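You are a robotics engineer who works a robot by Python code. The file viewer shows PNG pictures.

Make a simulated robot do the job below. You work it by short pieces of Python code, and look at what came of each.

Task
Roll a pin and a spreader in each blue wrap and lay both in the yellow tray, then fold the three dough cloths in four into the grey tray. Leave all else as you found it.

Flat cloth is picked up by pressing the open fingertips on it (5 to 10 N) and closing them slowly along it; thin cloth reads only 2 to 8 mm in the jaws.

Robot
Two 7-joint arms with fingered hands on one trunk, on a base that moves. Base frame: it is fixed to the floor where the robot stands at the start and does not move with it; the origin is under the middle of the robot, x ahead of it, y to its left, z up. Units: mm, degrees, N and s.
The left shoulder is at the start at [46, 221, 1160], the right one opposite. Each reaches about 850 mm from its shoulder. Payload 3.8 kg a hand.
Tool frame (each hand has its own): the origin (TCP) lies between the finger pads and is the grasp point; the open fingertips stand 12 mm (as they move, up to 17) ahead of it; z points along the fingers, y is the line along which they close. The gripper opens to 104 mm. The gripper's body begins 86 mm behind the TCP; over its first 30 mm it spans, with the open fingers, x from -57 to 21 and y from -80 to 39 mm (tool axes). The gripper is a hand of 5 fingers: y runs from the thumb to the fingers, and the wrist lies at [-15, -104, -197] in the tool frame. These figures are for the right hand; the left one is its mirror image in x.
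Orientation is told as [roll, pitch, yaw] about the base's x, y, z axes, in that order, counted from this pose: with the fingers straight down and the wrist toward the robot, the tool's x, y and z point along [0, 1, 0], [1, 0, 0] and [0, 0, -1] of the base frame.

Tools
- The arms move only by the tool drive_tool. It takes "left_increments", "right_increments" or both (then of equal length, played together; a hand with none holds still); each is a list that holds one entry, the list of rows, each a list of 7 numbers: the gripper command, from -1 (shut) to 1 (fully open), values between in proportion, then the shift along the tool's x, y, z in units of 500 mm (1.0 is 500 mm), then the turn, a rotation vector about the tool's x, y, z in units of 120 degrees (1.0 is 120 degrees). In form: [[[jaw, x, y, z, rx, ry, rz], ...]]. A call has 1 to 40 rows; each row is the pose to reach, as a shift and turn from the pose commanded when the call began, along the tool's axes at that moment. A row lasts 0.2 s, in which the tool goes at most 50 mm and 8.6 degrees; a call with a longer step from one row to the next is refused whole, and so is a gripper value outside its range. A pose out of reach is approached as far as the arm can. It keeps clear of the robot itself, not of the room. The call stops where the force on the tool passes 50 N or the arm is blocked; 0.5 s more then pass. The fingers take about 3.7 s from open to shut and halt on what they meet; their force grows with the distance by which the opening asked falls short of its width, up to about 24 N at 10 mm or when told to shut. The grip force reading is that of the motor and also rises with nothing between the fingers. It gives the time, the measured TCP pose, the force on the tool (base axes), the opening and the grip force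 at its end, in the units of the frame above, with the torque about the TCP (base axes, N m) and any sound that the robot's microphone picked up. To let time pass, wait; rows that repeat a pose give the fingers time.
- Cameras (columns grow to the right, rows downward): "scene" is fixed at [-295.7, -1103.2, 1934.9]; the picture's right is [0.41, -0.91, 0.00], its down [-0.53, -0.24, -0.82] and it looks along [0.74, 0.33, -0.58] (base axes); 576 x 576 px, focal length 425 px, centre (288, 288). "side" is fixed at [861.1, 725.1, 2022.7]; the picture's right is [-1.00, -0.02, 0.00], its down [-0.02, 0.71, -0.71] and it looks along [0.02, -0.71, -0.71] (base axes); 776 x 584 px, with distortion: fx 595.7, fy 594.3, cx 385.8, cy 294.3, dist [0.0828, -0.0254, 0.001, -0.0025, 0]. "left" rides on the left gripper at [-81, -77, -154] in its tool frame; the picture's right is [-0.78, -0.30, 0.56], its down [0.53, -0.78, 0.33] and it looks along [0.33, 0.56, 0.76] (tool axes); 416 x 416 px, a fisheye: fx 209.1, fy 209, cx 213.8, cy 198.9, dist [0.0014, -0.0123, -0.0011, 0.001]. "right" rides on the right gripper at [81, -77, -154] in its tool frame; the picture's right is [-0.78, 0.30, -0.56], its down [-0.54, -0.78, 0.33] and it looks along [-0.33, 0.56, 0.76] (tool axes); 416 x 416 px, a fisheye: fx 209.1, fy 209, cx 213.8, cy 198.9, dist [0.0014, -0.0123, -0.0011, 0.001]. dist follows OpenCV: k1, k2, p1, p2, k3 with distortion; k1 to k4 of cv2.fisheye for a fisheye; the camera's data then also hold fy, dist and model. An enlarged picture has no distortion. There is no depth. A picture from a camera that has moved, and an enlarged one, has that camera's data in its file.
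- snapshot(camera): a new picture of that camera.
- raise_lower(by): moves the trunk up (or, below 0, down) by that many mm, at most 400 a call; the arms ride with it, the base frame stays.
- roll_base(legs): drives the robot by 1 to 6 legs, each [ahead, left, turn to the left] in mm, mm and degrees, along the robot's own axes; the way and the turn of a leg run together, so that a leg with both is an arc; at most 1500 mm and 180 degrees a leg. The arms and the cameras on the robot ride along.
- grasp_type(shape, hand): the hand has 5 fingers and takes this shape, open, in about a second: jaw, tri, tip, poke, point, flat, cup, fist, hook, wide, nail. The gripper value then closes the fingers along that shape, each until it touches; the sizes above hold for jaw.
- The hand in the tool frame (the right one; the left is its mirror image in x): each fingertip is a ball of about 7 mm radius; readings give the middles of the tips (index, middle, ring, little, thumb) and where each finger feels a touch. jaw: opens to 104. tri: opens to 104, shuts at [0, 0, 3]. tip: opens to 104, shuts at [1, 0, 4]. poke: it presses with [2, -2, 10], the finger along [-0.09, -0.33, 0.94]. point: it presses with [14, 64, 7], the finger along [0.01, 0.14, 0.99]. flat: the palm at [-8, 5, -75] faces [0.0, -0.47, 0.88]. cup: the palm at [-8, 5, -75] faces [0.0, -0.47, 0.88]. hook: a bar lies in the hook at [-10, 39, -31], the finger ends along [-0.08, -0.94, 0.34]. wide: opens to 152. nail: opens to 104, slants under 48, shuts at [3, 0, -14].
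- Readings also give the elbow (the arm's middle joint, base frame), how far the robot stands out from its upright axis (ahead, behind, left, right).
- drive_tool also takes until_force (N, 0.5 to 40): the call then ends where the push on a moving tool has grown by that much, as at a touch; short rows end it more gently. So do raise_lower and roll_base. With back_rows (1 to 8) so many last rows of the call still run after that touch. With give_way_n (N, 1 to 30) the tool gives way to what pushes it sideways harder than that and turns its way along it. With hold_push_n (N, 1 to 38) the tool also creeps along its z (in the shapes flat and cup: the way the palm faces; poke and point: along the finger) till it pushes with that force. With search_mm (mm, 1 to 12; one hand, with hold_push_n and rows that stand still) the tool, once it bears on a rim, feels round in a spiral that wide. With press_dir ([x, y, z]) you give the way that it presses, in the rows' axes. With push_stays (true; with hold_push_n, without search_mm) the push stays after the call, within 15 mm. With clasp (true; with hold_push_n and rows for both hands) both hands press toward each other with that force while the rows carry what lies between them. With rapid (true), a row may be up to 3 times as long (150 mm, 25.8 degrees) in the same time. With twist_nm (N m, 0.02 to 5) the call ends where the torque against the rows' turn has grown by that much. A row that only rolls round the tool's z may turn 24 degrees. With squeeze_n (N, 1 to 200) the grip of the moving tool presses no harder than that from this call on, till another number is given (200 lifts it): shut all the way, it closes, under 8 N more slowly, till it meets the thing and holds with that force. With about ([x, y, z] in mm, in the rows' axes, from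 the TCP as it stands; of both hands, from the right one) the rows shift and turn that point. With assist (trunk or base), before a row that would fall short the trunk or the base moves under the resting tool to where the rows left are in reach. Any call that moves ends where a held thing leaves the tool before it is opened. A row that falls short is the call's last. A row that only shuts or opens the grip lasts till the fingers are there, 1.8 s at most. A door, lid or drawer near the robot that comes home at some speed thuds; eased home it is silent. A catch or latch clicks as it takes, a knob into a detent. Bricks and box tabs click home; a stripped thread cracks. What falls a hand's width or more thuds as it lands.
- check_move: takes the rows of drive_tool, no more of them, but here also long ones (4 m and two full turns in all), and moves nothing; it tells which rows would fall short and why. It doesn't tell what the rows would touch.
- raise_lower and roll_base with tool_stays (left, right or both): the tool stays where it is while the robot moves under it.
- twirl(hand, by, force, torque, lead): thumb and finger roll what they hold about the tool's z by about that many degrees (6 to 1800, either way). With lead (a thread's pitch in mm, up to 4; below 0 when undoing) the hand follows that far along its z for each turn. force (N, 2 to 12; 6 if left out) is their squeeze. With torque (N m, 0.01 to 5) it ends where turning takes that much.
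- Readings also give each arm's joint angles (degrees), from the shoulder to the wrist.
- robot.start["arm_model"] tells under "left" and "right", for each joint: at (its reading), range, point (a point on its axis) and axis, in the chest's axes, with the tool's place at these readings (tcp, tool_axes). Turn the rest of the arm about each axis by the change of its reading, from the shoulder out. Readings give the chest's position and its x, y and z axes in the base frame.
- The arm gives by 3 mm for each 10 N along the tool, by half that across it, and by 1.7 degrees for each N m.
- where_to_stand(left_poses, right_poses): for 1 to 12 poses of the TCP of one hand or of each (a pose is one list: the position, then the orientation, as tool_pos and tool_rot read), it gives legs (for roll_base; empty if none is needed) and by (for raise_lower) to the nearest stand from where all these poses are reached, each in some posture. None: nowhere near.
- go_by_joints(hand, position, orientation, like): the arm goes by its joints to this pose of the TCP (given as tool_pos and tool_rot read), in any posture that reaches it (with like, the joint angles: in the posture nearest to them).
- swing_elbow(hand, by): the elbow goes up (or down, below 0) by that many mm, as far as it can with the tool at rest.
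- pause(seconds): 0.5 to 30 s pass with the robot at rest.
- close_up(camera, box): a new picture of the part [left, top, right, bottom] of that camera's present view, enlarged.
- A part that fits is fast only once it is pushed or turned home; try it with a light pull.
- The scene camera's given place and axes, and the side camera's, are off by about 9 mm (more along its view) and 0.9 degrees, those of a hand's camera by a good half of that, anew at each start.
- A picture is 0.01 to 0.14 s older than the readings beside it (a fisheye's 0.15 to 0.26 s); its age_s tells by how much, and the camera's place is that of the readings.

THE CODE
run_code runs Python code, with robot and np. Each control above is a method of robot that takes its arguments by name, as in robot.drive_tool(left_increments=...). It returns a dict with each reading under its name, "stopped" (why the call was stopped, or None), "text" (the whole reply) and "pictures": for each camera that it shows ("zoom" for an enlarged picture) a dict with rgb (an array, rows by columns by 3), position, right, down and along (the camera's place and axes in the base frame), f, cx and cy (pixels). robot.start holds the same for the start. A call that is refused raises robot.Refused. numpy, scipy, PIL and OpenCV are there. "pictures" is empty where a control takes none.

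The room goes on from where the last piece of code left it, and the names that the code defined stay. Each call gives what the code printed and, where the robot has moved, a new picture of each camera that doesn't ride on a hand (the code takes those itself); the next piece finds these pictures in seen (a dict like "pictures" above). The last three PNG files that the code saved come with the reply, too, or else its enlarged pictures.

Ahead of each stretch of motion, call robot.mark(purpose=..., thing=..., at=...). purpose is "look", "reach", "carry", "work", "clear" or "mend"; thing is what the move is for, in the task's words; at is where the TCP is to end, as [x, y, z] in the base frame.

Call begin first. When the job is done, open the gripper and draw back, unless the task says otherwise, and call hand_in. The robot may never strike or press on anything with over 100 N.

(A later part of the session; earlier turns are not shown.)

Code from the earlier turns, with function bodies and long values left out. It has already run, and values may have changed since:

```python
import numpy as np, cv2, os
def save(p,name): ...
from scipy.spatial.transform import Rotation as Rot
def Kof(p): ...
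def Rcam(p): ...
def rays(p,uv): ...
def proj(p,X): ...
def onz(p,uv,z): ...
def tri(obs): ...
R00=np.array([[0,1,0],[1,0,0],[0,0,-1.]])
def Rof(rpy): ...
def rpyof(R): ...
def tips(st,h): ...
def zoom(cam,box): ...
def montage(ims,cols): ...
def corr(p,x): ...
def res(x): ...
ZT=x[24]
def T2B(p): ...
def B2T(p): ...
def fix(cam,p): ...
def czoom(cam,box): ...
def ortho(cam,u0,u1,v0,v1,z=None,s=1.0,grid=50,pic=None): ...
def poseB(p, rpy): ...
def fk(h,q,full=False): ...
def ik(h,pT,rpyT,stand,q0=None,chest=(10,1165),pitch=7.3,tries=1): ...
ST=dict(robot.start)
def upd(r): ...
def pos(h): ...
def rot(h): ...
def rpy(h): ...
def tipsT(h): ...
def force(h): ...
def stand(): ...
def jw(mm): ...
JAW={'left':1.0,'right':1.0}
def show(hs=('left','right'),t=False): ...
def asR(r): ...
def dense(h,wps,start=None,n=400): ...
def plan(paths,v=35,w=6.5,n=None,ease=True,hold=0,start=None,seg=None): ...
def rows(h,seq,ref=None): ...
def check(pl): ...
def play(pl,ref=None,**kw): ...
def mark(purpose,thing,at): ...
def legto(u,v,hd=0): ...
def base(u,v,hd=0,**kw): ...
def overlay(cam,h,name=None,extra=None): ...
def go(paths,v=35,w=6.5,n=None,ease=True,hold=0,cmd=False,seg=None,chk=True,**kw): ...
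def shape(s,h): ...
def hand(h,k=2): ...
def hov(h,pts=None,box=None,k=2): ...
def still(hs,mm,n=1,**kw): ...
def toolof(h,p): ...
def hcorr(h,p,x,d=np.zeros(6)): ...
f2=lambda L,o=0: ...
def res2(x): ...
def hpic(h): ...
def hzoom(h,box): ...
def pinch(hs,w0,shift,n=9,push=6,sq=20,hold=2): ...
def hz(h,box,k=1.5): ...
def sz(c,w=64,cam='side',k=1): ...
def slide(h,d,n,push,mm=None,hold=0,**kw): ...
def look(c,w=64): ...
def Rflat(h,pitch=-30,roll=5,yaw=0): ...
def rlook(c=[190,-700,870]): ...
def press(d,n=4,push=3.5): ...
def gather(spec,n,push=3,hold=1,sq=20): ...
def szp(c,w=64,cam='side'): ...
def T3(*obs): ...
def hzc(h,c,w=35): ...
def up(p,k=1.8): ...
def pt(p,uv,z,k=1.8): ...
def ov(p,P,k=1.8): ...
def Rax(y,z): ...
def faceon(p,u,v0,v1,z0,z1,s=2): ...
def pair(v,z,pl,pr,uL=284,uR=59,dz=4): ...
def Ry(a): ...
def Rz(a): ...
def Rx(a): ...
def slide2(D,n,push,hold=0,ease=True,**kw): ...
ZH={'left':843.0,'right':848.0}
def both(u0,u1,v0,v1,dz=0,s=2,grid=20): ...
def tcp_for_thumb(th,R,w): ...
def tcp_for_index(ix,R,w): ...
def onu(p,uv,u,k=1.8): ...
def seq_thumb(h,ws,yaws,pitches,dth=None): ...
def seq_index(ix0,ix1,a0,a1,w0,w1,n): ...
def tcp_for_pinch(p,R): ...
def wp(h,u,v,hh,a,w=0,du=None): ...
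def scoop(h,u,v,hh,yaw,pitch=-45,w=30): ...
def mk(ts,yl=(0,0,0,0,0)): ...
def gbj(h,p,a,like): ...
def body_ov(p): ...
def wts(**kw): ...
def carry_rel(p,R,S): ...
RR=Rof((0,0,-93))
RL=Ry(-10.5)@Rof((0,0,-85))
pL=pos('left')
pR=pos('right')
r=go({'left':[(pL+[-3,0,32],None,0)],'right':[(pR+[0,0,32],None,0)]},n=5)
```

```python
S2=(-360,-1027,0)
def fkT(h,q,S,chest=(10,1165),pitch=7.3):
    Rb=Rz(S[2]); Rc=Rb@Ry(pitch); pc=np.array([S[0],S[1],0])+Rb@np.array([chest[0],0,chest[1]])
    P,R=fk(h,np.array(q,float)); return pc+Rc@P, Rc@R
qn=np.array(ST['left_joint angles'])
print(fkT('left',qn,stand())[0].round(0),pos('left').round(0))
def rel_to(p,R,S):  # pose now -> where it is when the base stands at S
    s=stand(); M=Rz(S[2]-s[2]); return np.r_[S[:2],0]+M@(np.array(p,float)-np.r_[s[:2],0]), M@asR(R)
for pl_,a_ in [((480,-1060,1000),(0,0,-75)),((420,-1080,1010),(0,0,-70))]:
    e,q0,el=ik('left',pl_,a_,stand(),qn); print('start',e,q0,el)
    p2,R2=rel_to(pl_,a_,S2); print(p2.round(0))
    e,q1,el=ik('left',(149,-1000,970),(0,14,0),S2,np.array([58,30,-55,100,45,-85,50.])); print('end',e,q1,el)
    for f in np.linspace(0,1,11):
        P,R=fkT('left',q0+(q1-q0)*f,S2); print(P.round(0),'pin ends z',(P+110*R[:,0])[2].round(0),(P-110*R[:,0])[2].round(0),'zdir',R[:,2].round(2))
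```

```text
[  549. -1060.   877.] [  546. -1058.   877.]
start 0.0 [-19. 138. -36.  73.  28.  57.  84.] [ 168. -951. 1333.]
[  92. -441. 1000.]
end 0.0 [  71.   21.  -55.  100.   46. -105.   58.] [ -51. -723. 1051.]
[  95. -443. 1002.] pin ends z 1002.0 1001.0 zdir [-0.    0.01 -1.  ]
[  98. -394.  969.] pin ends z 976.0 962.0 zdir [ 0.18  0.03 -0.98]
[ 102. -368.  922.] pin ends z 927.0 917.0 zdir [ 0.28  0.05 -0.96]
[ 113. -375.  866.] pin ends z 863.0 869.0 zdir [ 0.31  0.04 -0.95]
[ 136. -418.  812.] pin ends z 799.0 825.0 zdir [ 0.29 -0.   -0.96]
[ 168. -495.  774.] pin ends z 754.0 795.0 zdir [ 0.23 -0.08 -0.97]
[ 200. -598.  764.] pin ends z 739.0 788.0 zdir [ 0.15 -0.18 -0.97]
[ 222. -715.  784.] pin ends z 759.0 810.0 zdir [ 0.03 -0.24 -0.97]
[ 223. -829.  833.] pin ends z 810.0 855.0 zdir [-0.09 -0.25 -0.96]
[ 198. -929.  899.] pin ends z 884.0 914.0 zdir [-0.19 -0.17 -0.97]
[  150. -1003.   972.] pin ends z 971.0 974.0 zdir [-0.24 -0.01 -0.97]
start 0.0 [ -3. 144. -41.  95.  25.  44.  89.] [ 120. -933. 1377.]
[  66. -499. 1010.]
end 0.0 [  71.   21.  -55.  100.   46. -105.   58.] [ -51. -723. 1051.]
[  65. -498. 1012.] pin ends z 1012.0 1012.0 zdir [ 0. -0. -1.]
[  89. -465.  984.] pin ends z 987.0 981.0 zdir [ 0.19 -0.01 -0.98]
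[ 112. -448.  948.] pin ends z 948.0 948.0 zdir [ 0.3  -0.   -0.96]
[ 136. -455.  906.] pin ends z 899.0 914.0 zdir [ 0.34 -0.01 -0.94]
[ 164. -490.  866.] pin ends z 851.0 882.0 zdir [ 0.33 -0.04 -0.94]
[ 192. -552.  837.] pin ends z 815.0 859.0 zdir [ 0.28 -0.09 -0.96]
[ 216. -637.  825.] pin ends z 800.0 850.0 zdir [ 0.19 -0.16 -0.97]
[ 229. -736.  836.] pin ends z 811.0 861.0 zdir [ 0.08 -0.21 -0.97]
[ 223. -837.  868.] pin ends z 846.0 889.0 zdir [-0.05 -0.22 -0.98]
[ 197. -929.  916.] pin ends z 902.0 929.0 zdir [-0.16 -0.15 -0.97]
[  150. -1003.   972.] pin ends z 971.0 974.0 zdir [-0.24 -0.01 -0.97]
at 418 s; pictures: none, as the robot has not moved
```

```python
mark('carry','second pin and spreader',(131,-1023,900))
pr_,Rr_=carry_rel((131,-1023,930),(0,0,0),S2)
print(pr_.round(0))
r=go({'left':[((520,-1058,930),Ry(-6)@Rof((0,0,-83)),0),((500,-1058,975),Rof((0,0,-80)),0),((480,-1060,1010),Rof((0,0,-75)),0)],
      'right':[((120,-1695,925),Rof((0,0,-91)),0),((100,-1600,940),Rof((0,0,-70)),0),(pr_,Rr_,0)]},v=32,w=6)
show(['left','right'])
r=base(*S2)
show(['left','right'])
save(both(-60,300,-1230,-830,dz=2,s=2,grid=20)[1],'a.png')
save(montage([up(hpic('left'),1.4),up(hpic('right'),1.4)],2),'b.png')
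```

```text
[   81. -1485.   930.]
t 420.6 stopped None stand [ -256.8 -1127.8   -47.1]
  left [  479.9 -1059.9  1010.2] [ -0.2   0.1 -75.1] F [-0.3 -0.1 -0.9] w 15.4 gf 9.8 elb [ 163. -935. 1330.] q [-16, 135, -33, 72, 20, 57, 89]
  right [   80.9 -1483.7   929.6] [ -0.   -0.2 -46.9] F [ 0.2 -0.4  0.1] w 14.5 gf 5.4 elb [ -280. -1587.  1182.] q [103, 27, -101, 111, 54, -78, 91]
   left_touch: [[-5.7, 9.1, 4.0], [11.5, 9.0, 3.9], [26.6, 7.9, 3.0], -, [0.8, -15.0, 1.7]] | right_touch: [[2.0, 9.2, -10.8], -, -, -, [0.9, -10.8, -12.4]] | left joints allow a turn about the tool's z of: [50.0, -40.0] | right joints allow a turn about the tool's z of: [110.0, -220.0] | stops so far: 2, the hardest at 69 N
t 423.3 stopped None stand [ -361.  -1031.4     1. ]
  left [  80.7 -436.  1010.5] [ -0.2   0.1 -27.2] F [-0.1 -0.2 -0.6] w 15.6 gf 10.4 elb [-225. -588. 1330.] q [-16, 135, -33, 72, 20, 57, 89]
  right [  128.2 -1016.4   929.4] [ 0.  -0.1  1. ] F [ 0.2 -0.3  0.1] w 14.5 gf 4.5 elb [  -37. -1352.  1182.] q [103, 27, -101, 111, 54, -78, 91]
   left_touch: [[-5.9, 9.5, 3.1], [10.5, 9.2, 4.3], [26.1, 7.1, 2.2], -, [0.9, -15.1, 2.2]] | right_touch: [[1.3, 8.6, -10.8], -, -, -, [0.7, -11.0, -12.2]] | stops so far: 2, the hardest at 69 N
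at 423 s; pictures: scene, side, a.png, b.png
```

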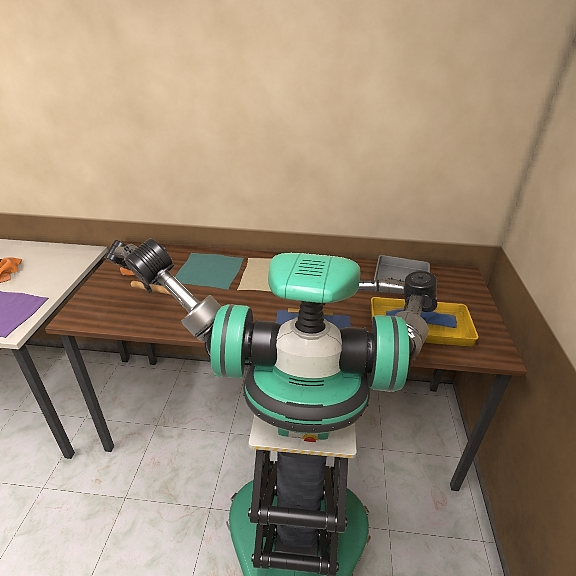

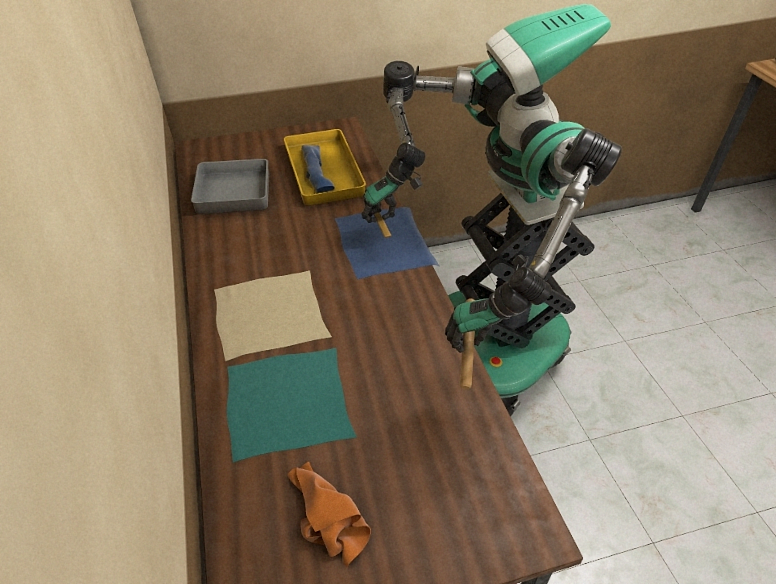

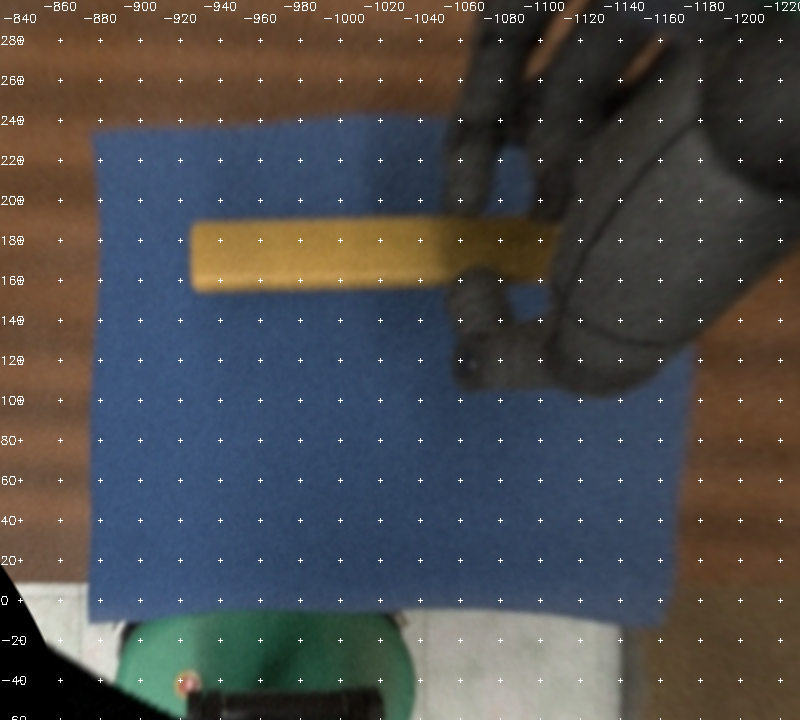

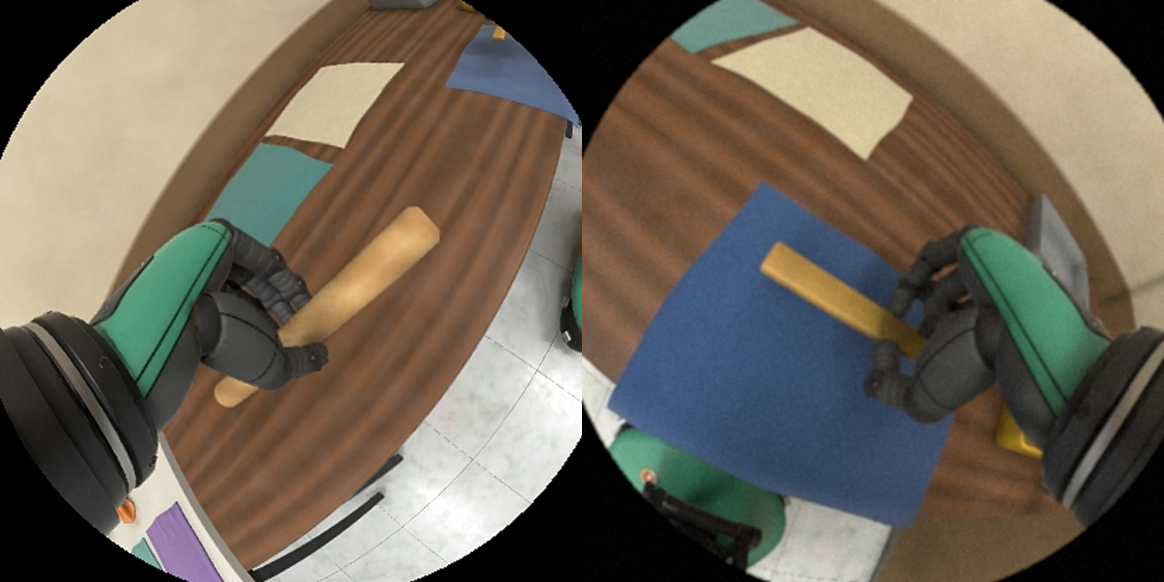

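```python
mark('carry','second spreader',(132,-1027,845))
r=go({'right':[((132,-1027,853),(0,0,0),0)]},v=22)
show(['right'])
r=go({'right':[((132,-1027,840),(0,0,0),0)]},n=5,ease=False,until_force=1.2)
show(['right'])
save(ortho('right',-60,300,-1230,-830,z=ZH['right']+7,s=2,grid=20,pic=hpic('right')),'a.png')
save(sz((130,-1027,850),56),'c.png')
```

```text
t 424.7 stopped None stand [ -360.9 -1031.4     0.9]
  right [  131.7 -1027.    853.1] [0. 0. 0.] F [ 0.3 -0.1  0.2] w 14.5 gf 5.2 elb [  -36. -1351.  1146.] q [96, 26, -107, 108, 44, -73, 95]
   left_touch: [[-6.4, 9.2, 3.6], [10.8, 9.7, 3.7], [25.6, 7.4, 1.7], -, [0.6, -14.8, 1.7]] | right_touch: [[1.9, 8.3, -11.1], -, -, -, [1.0, -10.6, -11.9]] | right joints allow a turn about the tool's z of: [110.0, -60.0] | stops so far: 2, the hardest at 69 N
t 426.4 stopped stopped in row 5 (right hand): the force on the tool changed by as much as was asked; the commanded pose now lies on the row's line, as far along as the tool got stand [ -360.9 -1031.3     0.9]
  right [  132.  -1026.5   843.5] [ 0.  -0.1  0. ] F [ 0.2 -0.3  0.5] w 13.4 gf 5.2 elb [  -36. -1349.  1140.] q [94, 26, -107, 107, 43, -73, 96]
   left_touch: [[-6.4, 9.7, 2.9], [10.5, 8.6, 4.5], [26.3, 6.7, 1.6], -, [1.2, -14.7, 1.5]] | right_touch: [[2.7, 9.2, -11.3], -, -, -, [2.9, -10.6, -13.2]] | right joints allow a turn about the tool's z of: [110.0, -60.0] | stops so far: 2, the hardest at 69 N | stopped in row 5 (right hand): the force on the tool changed by as much as was asked; the commanded pose now lies on the row's line, as far along as the tool got
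at 427 s; pictures: scene, side, a.png, c.png
```

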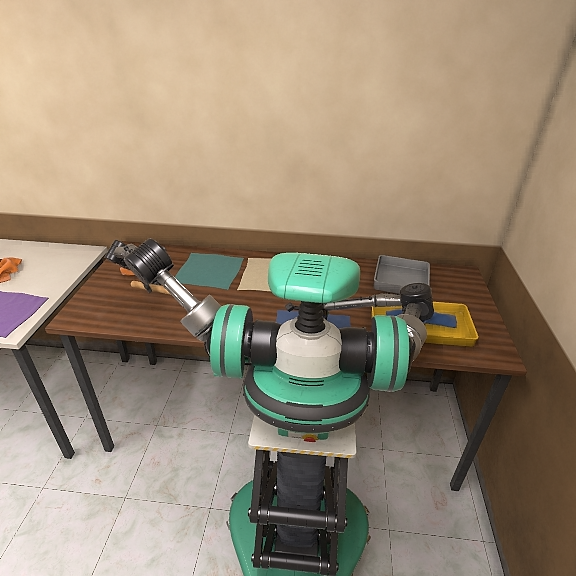

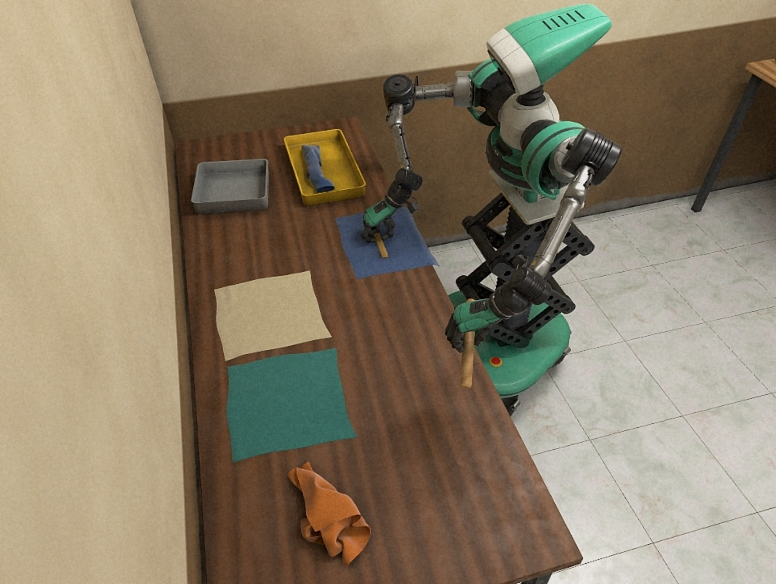

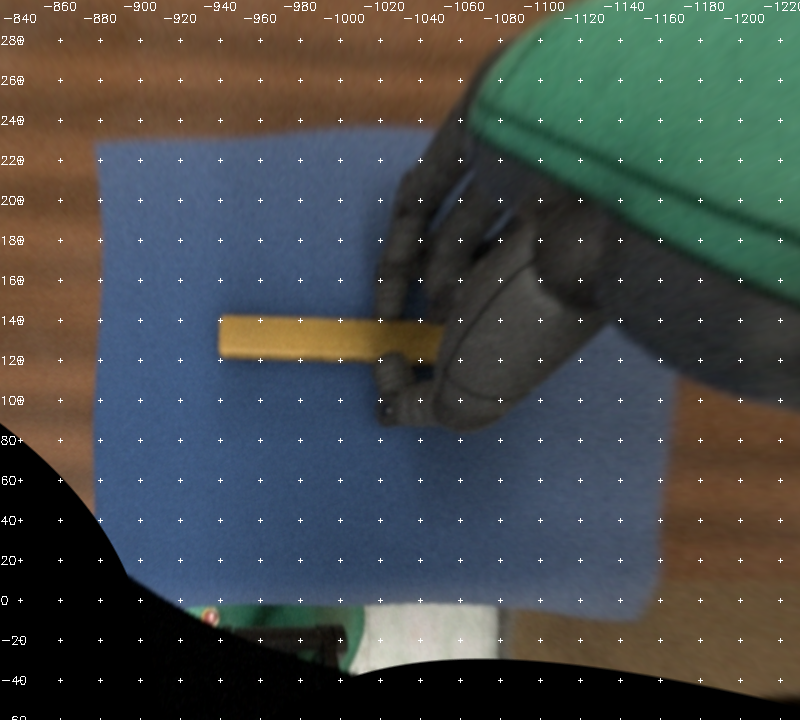

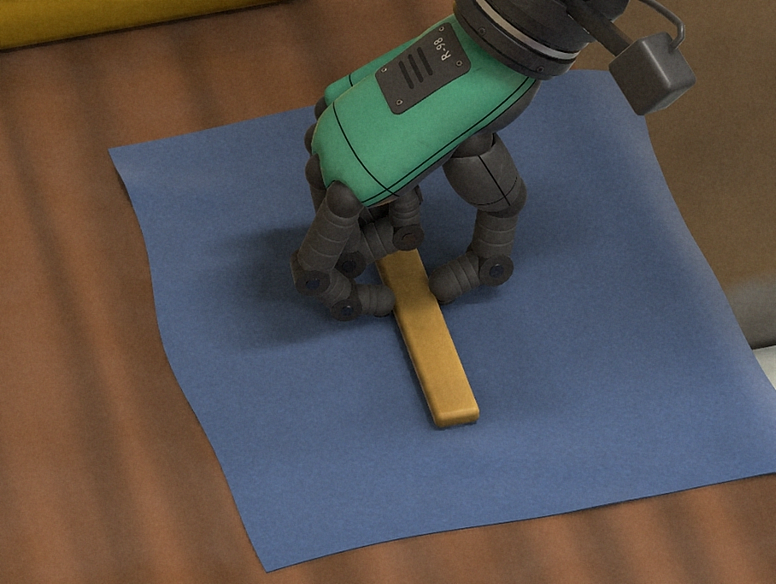

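```python
mark('clear','second spreader',(205,-1200,925))
p=pos('right')
r=go({'right':[(p+[0,0,1.5],None,30)]},n=4,ease=False)
show(['right'])
r=go({'right':[(p+[0,-2,35],None,34),((160,-1100,920),(0,-1,28),50),((215,-1190,925),(0,-3,58),68)]},v=32,w=6.5)
show(['right'])
save(ortho('side',-60,300,-1250,-830,z=ZT+5,s=2,grid=20),'a.png')
print(ik('left',(149,-1000,1000),(0,14,0),stand(),np.array([75,25,-60,100,45,-100,58.])))
```

```text
t 428.5 stopped None stand [ -360.9 -1031.4     0.9]
  right [  131.8 -1027.5   844.8] [ 0.  -0.1  0. ] F [ 0.4 -0.3  0.5] w 29.7 gf 0.1 elb [  -37. -1350.  1141.] q [95, 26, -107, 108, 43, -73, 95]
   left_touch: [[-6.8, 8.9, 2.2], [10.9, 8.3, 3.4], [25.8, 6.4, 1.0], -, [1.0, -16.1, 2.2]] | right joints allow a turn about the tool's z of: [110.0, -60.0] | stops so far: 2, the hardest at 69 N
t 431.3 stopped None stand [ -360.9 -1031.4     0.9]
  right [  214.9 -1189.5   924.3] [ 0.1 -3.3 57.9] F [ 0.2 -0.1  0. ] w 67.5 gf 0.0 elb [ -112. -1466.  1158.] q [98, 54, -98, 90, 109, -46, -30]
   left_touch: [[-5.9, 9.6, 2.0], [11.8, 9.0, 3.3], [26.1, 7.0, 1.0], -, [1.8, -15.6, 1.9]] | right joints allow a turn about the tool's z of: [210.0, -90.0] | stops so far: 2, the hardest at 69 N
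(np.float64(0.0), array([  77.,   21.,  -57.,   99.,   51., -106.,   59.]), array([ -47., -722., 1078.]))
at 431 s; pictures: scene, side, a.png
```

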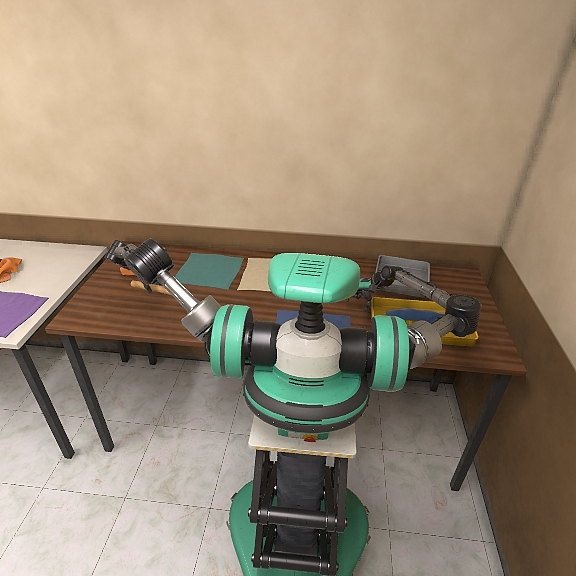

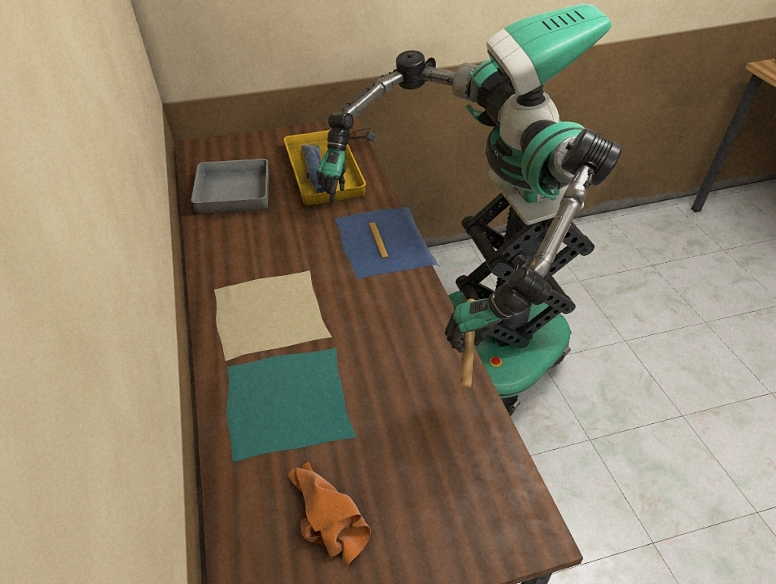

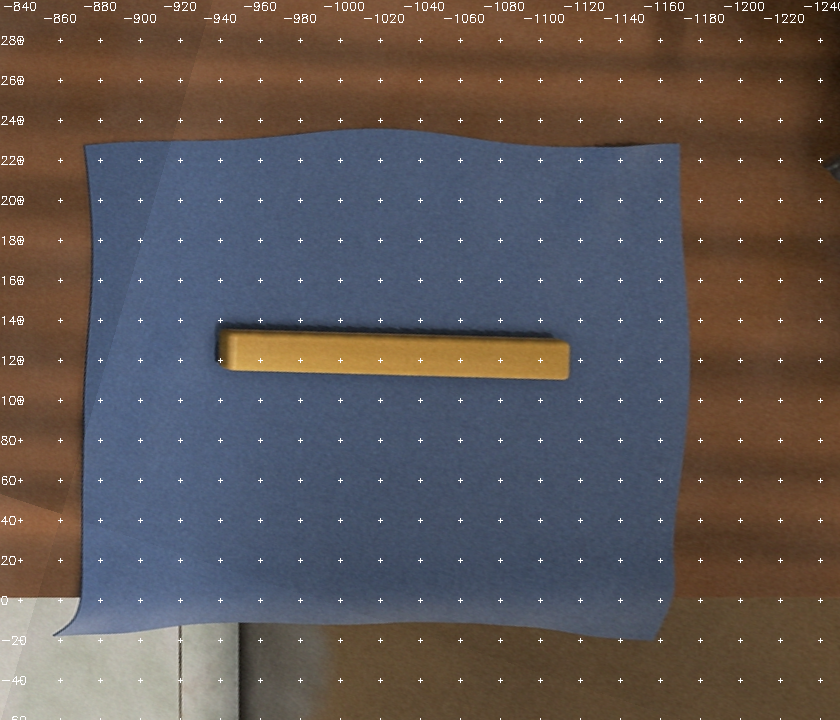

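```python
mark('carry','second pin',(148,-1027,860))
e,q1,el=ik('left',(140,-900,1000),(0,8,0),stand(),np.array([75,30,-60,100,45,-90,58.])); print(e,q1,el)
try:
    r=gbj('left',(140,-900,1000),(0,8,0),q1)
    show(['left','right']); print(r['text'][:300])
except robot.Refused as ex: print('refused',ex)
save(montage([up(hpic('left'),1.4),up(hpic('right'),1.4)],2),'b.png')
```

```text
0.0 [ 74.  42. -55. 114.  55. -99.  56.] [ -98. -627. 1084.]
refused it found no way there; nothing moved
at 431 s; pictures: scene, side, b.png
```

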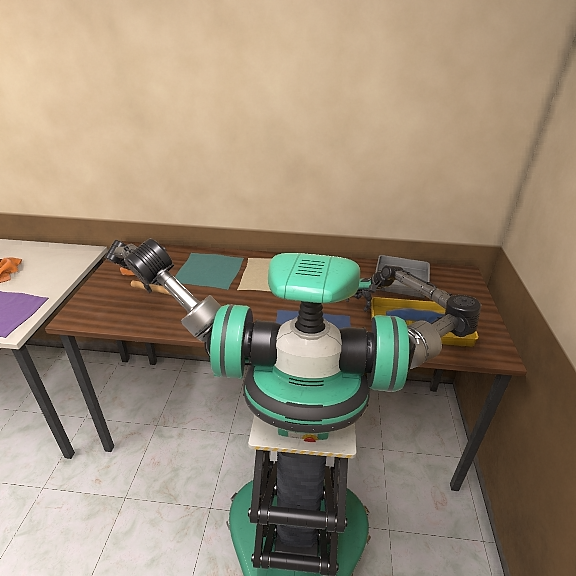

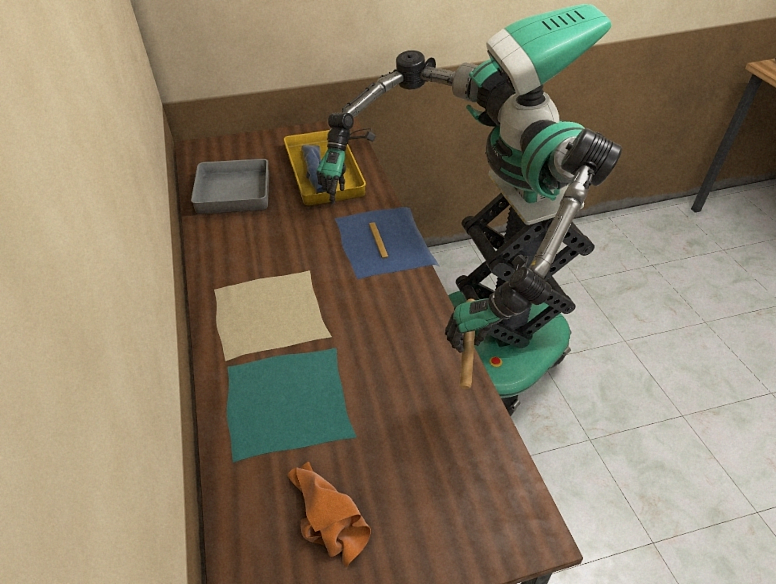

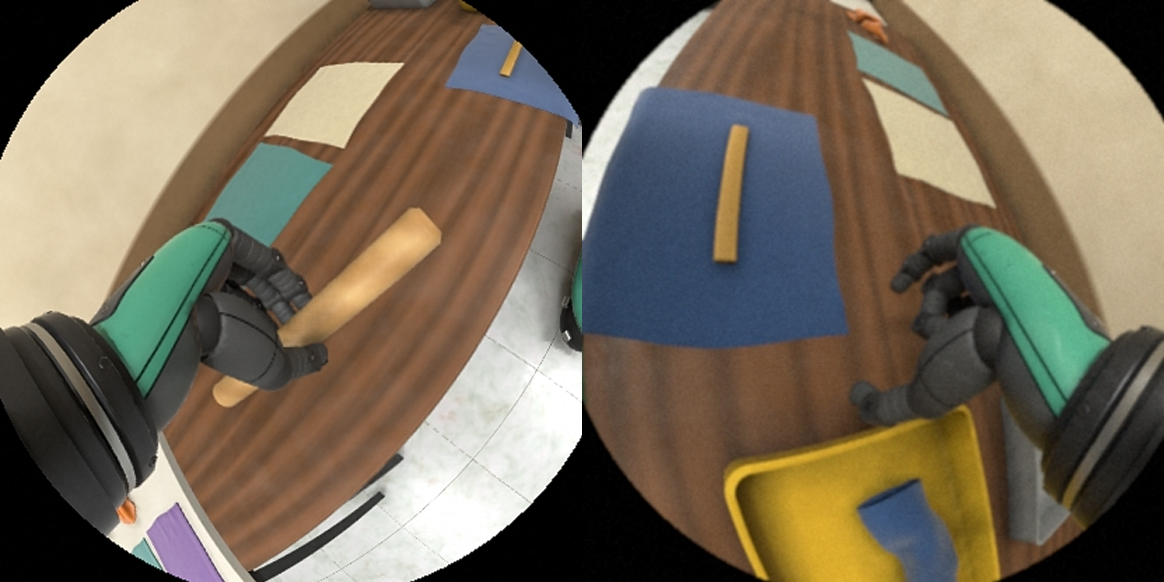

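```python
S=stand(); q0=np.array(ST['left_joint angles'],float); P0,R0_=fkT('left',q0,S)
ptgt=np.array([148,-1027,862.]); Rt=Rof((0,14,0))
def pathinfo(qa,qb,n=15):
    Ps=[];Rs_=[]
    for f in np.linspace(0,1,n):
        P,R=fkT('left',qa+(qb-qa)*f,S); Ps.append(P);Rs_.append(R)
    return np.array(Ps),np.array(Rs_)
def cost(q1):
    Ps,Rs_=pathinfo(q0,q1,11); P1,R1=Ps[-1],Rs_[-1]
    dip=max(0,min(P0[2],P1[2])-30-Ps[:,2].min())
    d=(P1-P0)/np.linalg.norm(P1-P0); dev=np.linalg.norm(np.cross(Ps-P0,d),axis=1).max()
    pinz=(Ps[:,2]-115*np.abs(Rs_[:,2,0])).min()
    L=np.linalg.norm(np.diff(Ps,axis=0),axis=1).sum()+np.linalg.norm(P1-ptgt)
    A=sum(np.degrees(Rot.from_matrix(Rs_[i+1]@Rs_[i].T).magnitude()) for i in range(len(Ps)-1))+np.degrees(Rot.from_matrix(Rt@R1.T).magnitude())
    return L+3*A+20*dip+20*max(0,dev-160)+20*max(0,900-pinz)+20*max(0,-900-P1[1])+10*max(0,Ps[:,0].max()-350)+10*max(0,0-Ps[:,0].min())
from scipy.optimize import minimize
bnds=[(20,150),(10,72),(-140,30),(30,135),(-60,120),(-100,-22),(-100,140)]
res=[]
np.random.seed(1)
for k in range(8):
    x0=np.array([np.random.uniform(*b) for b in bnds]) if k else np.array([74,42,-55,114,55,-40,56.])
    s=minimize(cost,x0,bounds=bnds,method='Powell',options={'maxfev':900,'xtol':0.5,'ftol':1e-3}); res.append((s.fun,s.x))
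res.sort(key=lambda a:a[0])
for f,x in res[:4]:
    P,R=fkT('left',x,S); print(round(f),x.round(0),P.round(0),Rot.from_matrix(R@R00.T).as_euler('xyz',degrees=True).round(0))
Ps,Rs_=pathinfo(q0,res[0][1],9); print(np.c_[Ps,Rs_[:,:,2]*100,Rs_[:,2,0]*100].round(0))
```

```text
1097 [ 33.  53.   2. 111.  45. -78.  10.] [ 198. -635. 1041.] [  6. -15.  -2.]
1215 [  73.   71.  -33.  131.   58. -100.   40.] [  95. -729. 1139.] [ 14. -11.   1.]
1247 [ 88.  70. -71. 115.  55. -40.  59.] [ 236. -835. 1105.] [-21. -29.  -2.]
1281 [ 94.  71. -69. 131.  52. -81. 101.] [ 155. -813. 1102.] [-28. -10.  35.]
[[  84. -438. 1009.   -0.   -0. -100.   -0.]
 [ 129. -431.  989.   26.    4.  -96.   13.]
 [ 169. -430.  981.   44.   11.  -89.   22.]
 [ 199. -437.  979.   52.   19.  -84.   24.]
 [ 219. -454.  981.   52.   25.  -82.   23.]
 [ 229. -485.  987.   48.   26.  -84.   19.]
 [ 230. -528.  998.   41.   23.  -88.   16.]
 [ 220. -581. 1016.   34.   16.  -93.   13.]
 [ 198. -635. 1041.   27.   10.  -96.   11.]]
at 431 s; pictures: none, as the robot has not moved
```

```python
q1=res[0][1]
def elT(h,q,S,chest=(10,1165),pitch=7.3):
    Rb=Rz(S[2]); Rc=Rb@Ry(pitch); pc=np.array([S[0],S[1],0])+Rb@np.array([chest[0],0,chest[1]])
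    J=fk(h,np.array(q,float),True)[2]; return [(pc+Rc@J[i]).round(0) for i in (3,5)]
ok=True
for f in np.linspace(0,1,6):
    el,wr=elT('left',q0+(q1-q0)*f,S); print(el,wr)
    if (el[0]>-80 and el[2]<950) or wr[2]<980: ok=False
P1,R1=fkT('left',q1,S)
if ok:
    try:
        r=gbj('left',P1,R1,q1); show(['left','right'])
    except robot.Refused as ex: print('refused',ex)
save(montage([up(hpic('left'),1.4),up(hpic('right'),1.4)],2),'b.png')
```

```text
[-220. -589. 1329.] [  -1. -376. 1207.]
[-265. -545. 1277.] [  -9. -397. 1133.]
[-289. -521. 1209.] [  12. -451. 1094.]
[-288. -518. 1134.] [  40. -519. 1099.]
[-262. -537. 1065.] [  55. -584. 1142.]
[-216. -576. 1013.] [  45. -636. 1205.]
refused it found no way there; nothing moved
at 431 s; pictures: scene, side, b.png
```

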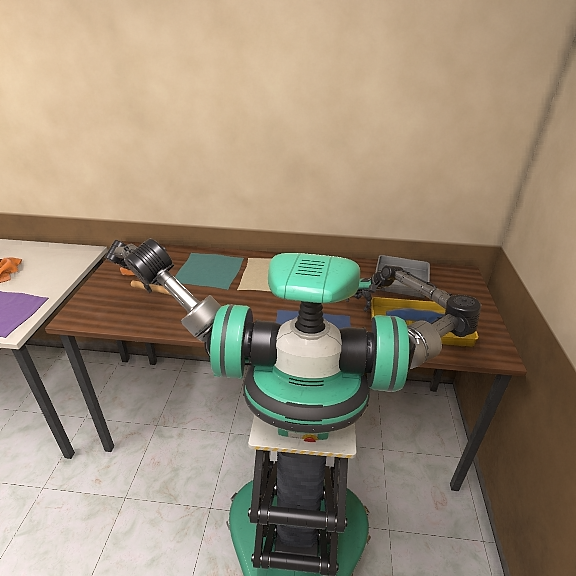

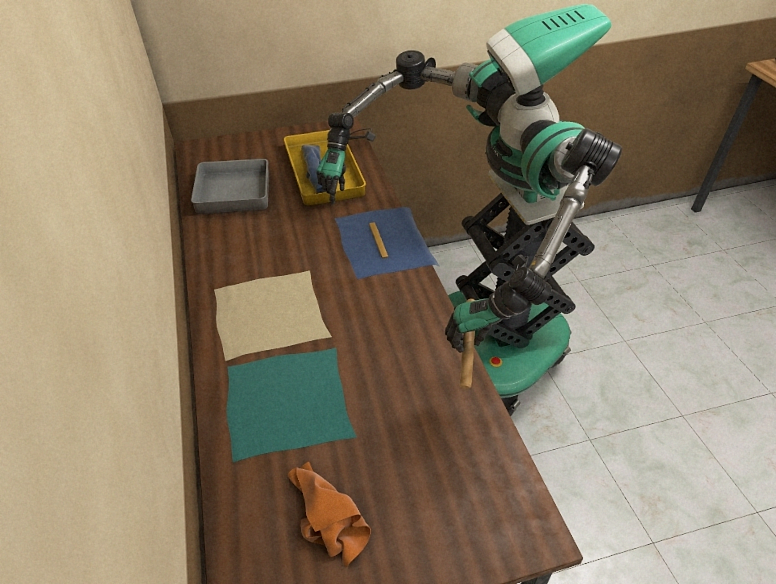

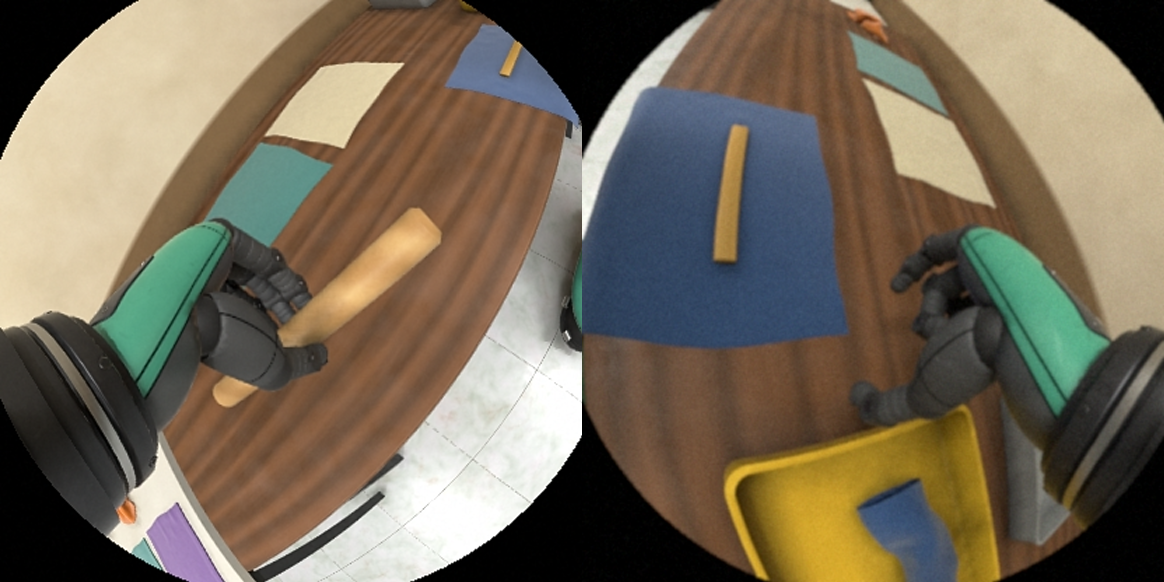

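```python
pl=plan({'left':[((130,-700,1010),(0,0,-15),0),((148,-1000,930),(0,10,0),0),((148,-1027,865),(0,14,0),0)]})
print(check(pl)[:500])
seeds=[np.array(a,float) for a in ([45,55,-15,115,50,-50,20],[70,60,-45,115,55,-45,45],[95,65,-80,115,55,-40,70])]
out=[]
for u in (180,260):
  for v in (-650,-750,-850):
    for z in (1060,1130,1200):
      for pit in (-25,-45,-60):
        worst=[];qs=[]
        for sd in seeds:
            e,q,el=ik('left',(u,v,z),(0,pit,-10),S,sd)
            if e>1 or q[1]>85 or q[5]>-8: worst.append(999); qs.append(q); continue
            Ps,Rs_=pathinfo(q0,q,9); d=(Ps[-1]-P0)/np.linalg.norm(Ps[-1]-P0); dev=np.linalg.norm(np.cross(Ps-P0,d),axis=1).max()
            worst.append(max(P0[2]-Ps[:,2].min()-50,dev-200)); qs.append(q)
        out.append((max(worst),np.round(worst),(u,v,z,pit),qs))
out.sort(key=lambda a:a[0])
for o in out[:10]: print(o[1],o[2],o[3][1])
```

```text
left hand would fall short: row 10, 11, 12, 13, 14, 15, 16, 17, 18, 19, 20, 21 (row 10: joint 2, 7 at its end (1 is at the shoulder); short by 17.0 mm and 1.0 degrees; another posture of the arm reaches the last pose; with assist the robot looks for a place from which the rows are in reach)
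left fingertips at the last pose, as now bent (base frame): [[951.0, -692.0, 857.0], [945.0, -677.0, 857.0], [940.0, -661.0, 861.0], [936.0, -646.0, 874.0], [917.0, -697.0, 865.0]]
[-50. -50. -50.] (180, -650, 1200, -25) [ 75.  83. -36. 106.  83. -61.  13.]
[-50. -50. -50.] (180, -750, 1200, -25) [ 81.  72. -40. 116.  69. -69.  30.]
[-50. -50. -50.] (260, -650, 1130, -25) [ 72.  71. -42.  95.  74. -53.   9.]
[-50. -50. -50.] (260, -650, 1200, -45) [ 68.  79. -40. 102.  71. -31.  17.]
[-50. -50. -50.] (260, -750, 1200, -25) [ 86.  58. -46.  98.  64. -68.  23.]
[-41. -50. -50.] (260, -650, 1130, -45) [ 62.  84. -47. 105.  60. -19.  28.]
[-40. -42. -45.] (260, -650, 1200, -25) [ 82.  65. -40.  89.  74. -64.   7.]
[-38. -47. -46.] (260, -750, 1130, -25) [ 76.  63. -47. 104.  60. -59.  27.]
[-38. -50. -50.] (180, -750, 1130, -25) [ 71.  79. -43. 122.  64. -57.  35.]
[-36. -50. -50.] (260, -750, 1200, -45) [ 72.  70. -42. 112.  48. -42.  38.]
at 431 s; pictures: scene, side
```

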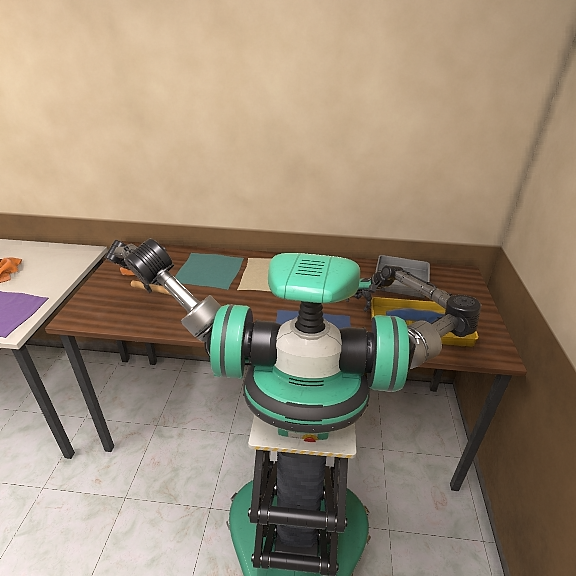

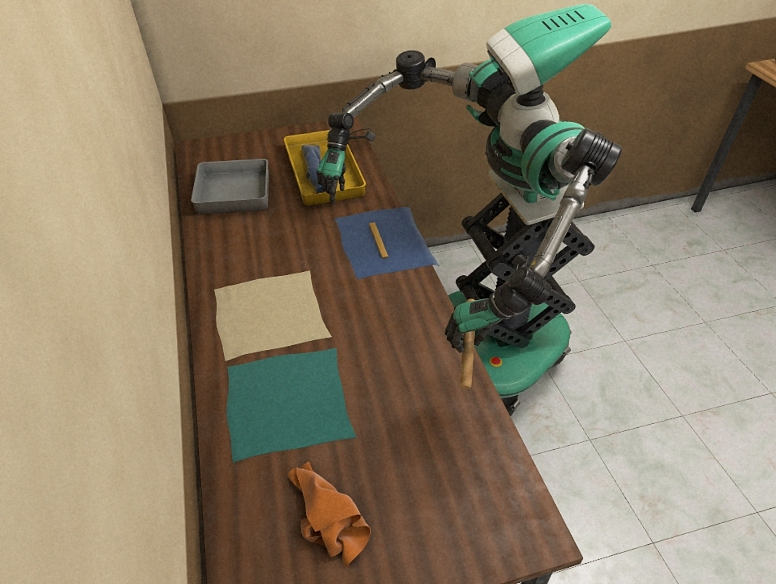

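```python
for (p_,q_) in [((260,-750,1130),[76,63,-47,104,60,-59,27]),((260,-650,1130),[72,71,-42,95,74,-53,9]),((260,-750,1200),[86,58,-46,98,64,-68,23])]:
    try:
        r=gbj('left',p_,(0,-25,-10),q_); show(['left','right']); break
    except robot.Refused as ex: print('refused',p_,ex)
save(montage([up(hpic('left'),1.4),up(hpic('right'),1.4)],2),'b.png')
```

```text
refused (260, -750, 1130) it found no way there; nothing moved
refused (260, -650, 1130) it found no way there; nothing moved
refused (260, -750, 1200) it found no way there; nothing moved
at 431 s; pictures: scene, side, b.png
```

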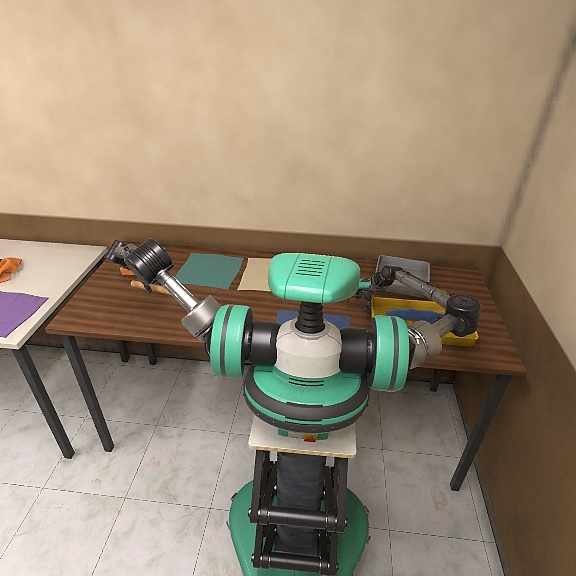

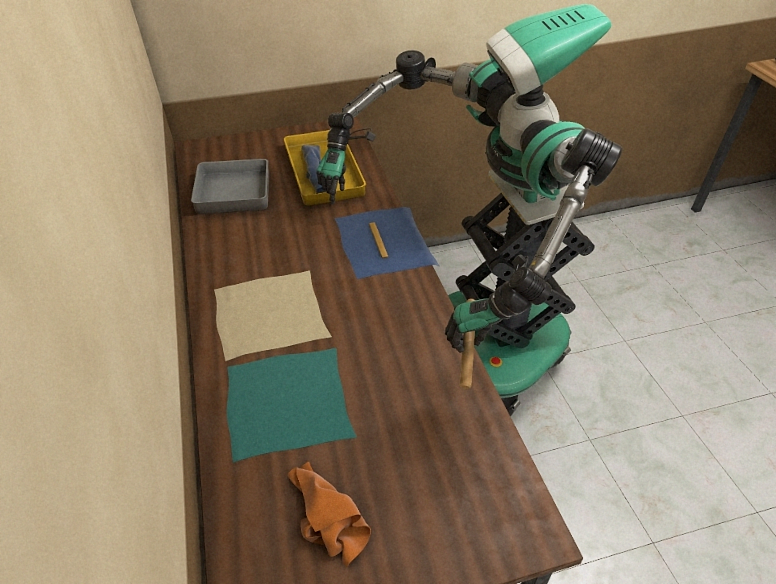

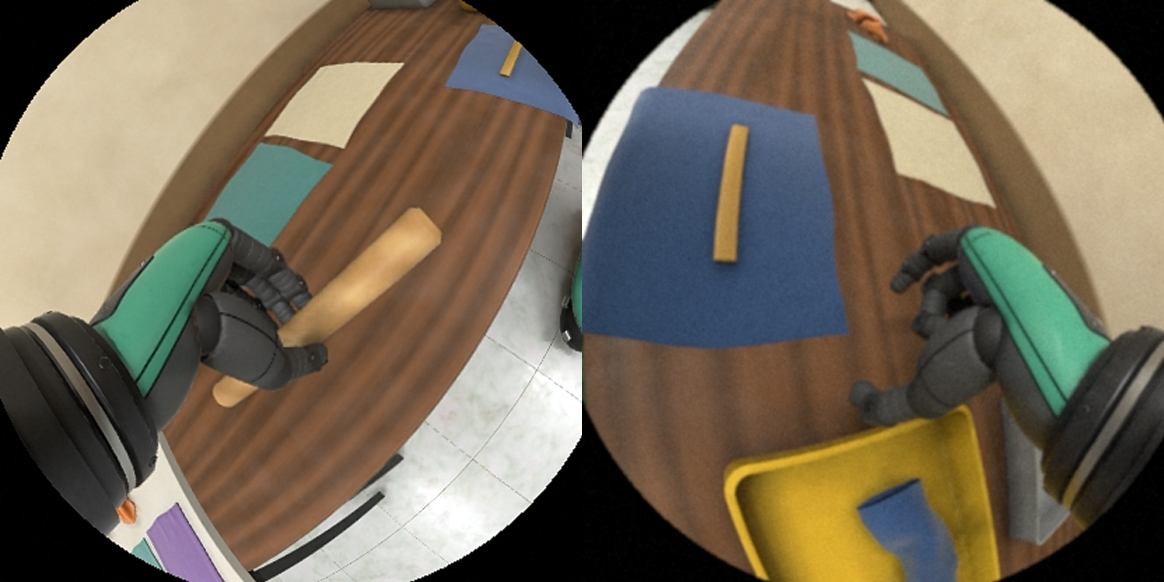

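```python
def viaq(qb,n=14):
    Ps,Rs_=pathinfo(q0,np.array(qb,float),n+1); off=pos('left')-Ps[0]
    return [(P+off,R,JAW['left']) for P,R in zip(Ps[1:],Rs_[1:])]
tail=[(np.array([148,-1000,930.]),Rof((0,10,0)),-1.0),(np.array([148,-1027,862.]),Rof((0,14,0)),-1.0)]
tail2=[(np.array([148,-1000,930.]),Rof((0,10,0)),-1.0),(np.array([225,-920,900.]),Rof((0,-3,-62)),-1.0)]
cands=[[33,53,2,111,45,-78,10],[76,63,-47,104,60,-59,27],[72,71,-42,95,74,-53,9],[88,70,-71,115,55,-40,59],[73,71,-33,131,58,-100,40],[20,55,10,110,30,-60,40],[0,60,0,110,20,-50,60],[10,50,-20,120,20,-50,80]]
for c in cands:
    t=robot.check_move(left_increments=[rows('left',viaq(c)+tail+tail2)])['text'].split('\n')[0]
    print(c,t[:230])
```

```text
[33, 53, 2, 111, 45, -78, 10] every row is in reach
[76, 63, -47, 104, 60, -59, 27] every row is in reach
[72, 71, -42, 95, 74, -53, 9] every row is in reach
[88, 70, -71, 115, 55, -40, 59] every row is in reach
[73, 71, -33, 131, 58, -100, 40] every row is in reach
[20, 55, 10, 110, 30, -60, 40] every row is in reach
[0, 60, 0, 110, 20, -50, 60] every row is in reach
[10, 50, -20, 120, 20, -50, 80] every row is in reach
at 431 s; pictures: scene, side
```

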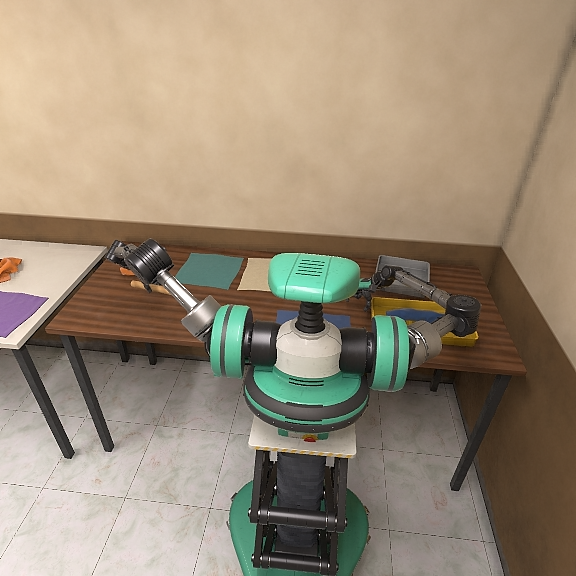

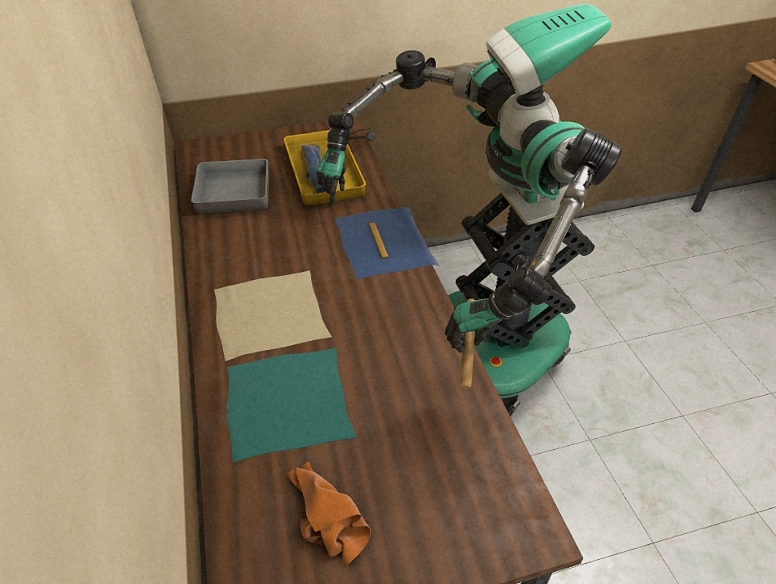

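```python
mark('carry','second pin',(148,-1027,860))
W=[(P,R,0) for P,R,_ in viaq([33,53,2,111,45,-78,10],8)][:-1]+[((190,-680,1020),Rof((3,-10,-2)),0),((160,-900,965),Rof((0,4,0)),0),((150,-1020,905),Rof((0,12,0)),0)]
pl=plan({'left':W},v=34,w=5.5)
print(len(pl['left']))
t=robot.check_move(left_increments=[rows('left',[pl['left'][i] for i in np.unique(np.linspace(0,len(pl['left'])-1,36).round().astype(int))]+tail[1:]+tail2)])['text'].split('\n')[0]; print(t)
if 'every row' in t:
    r=play(pl); show(['left','right'])
    save(montage([up(hpic('left'),1.4),up(hpic('right'),1.4)],2),'b.png')
    save(sz((140,-1027,880),64),'c.png')
```

```text
29
every row is in reach
t 437.9 stopped None stand [ -360.9 -1031.3     0.9]
  left [  149.7 -1020.4   904. ] [-0.  12.1 -0.2] F [ 0.  -0.3 -0.4] w 15.8 gf 10.0 elb [ -81. -748. 1002.] q [60, 16, -54, 97, 32, -100, 54]
  right [  215.1 -1189.4   924.4] [-0.  -3.3 57.8] F [ 0.4 -0.   0.1] w 68.6 gf 0.0 elb [ -112. -1466.  1159.] q [98, 54, -98, 90, 109, -46, -30]
   left_touch: [[-7.5, 8.8, 2.4], [11.8, 9.3, 3.6], [28.4, 6.9, 0.5], -, [1.4, -14.3, 2.1]] | left joints allow a turn about the tool's z of: [140.0, -100.0] | stops so far: 2, the hardest at 69 N
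at 438 s; pictures: scene, side, b.png, c.png
```

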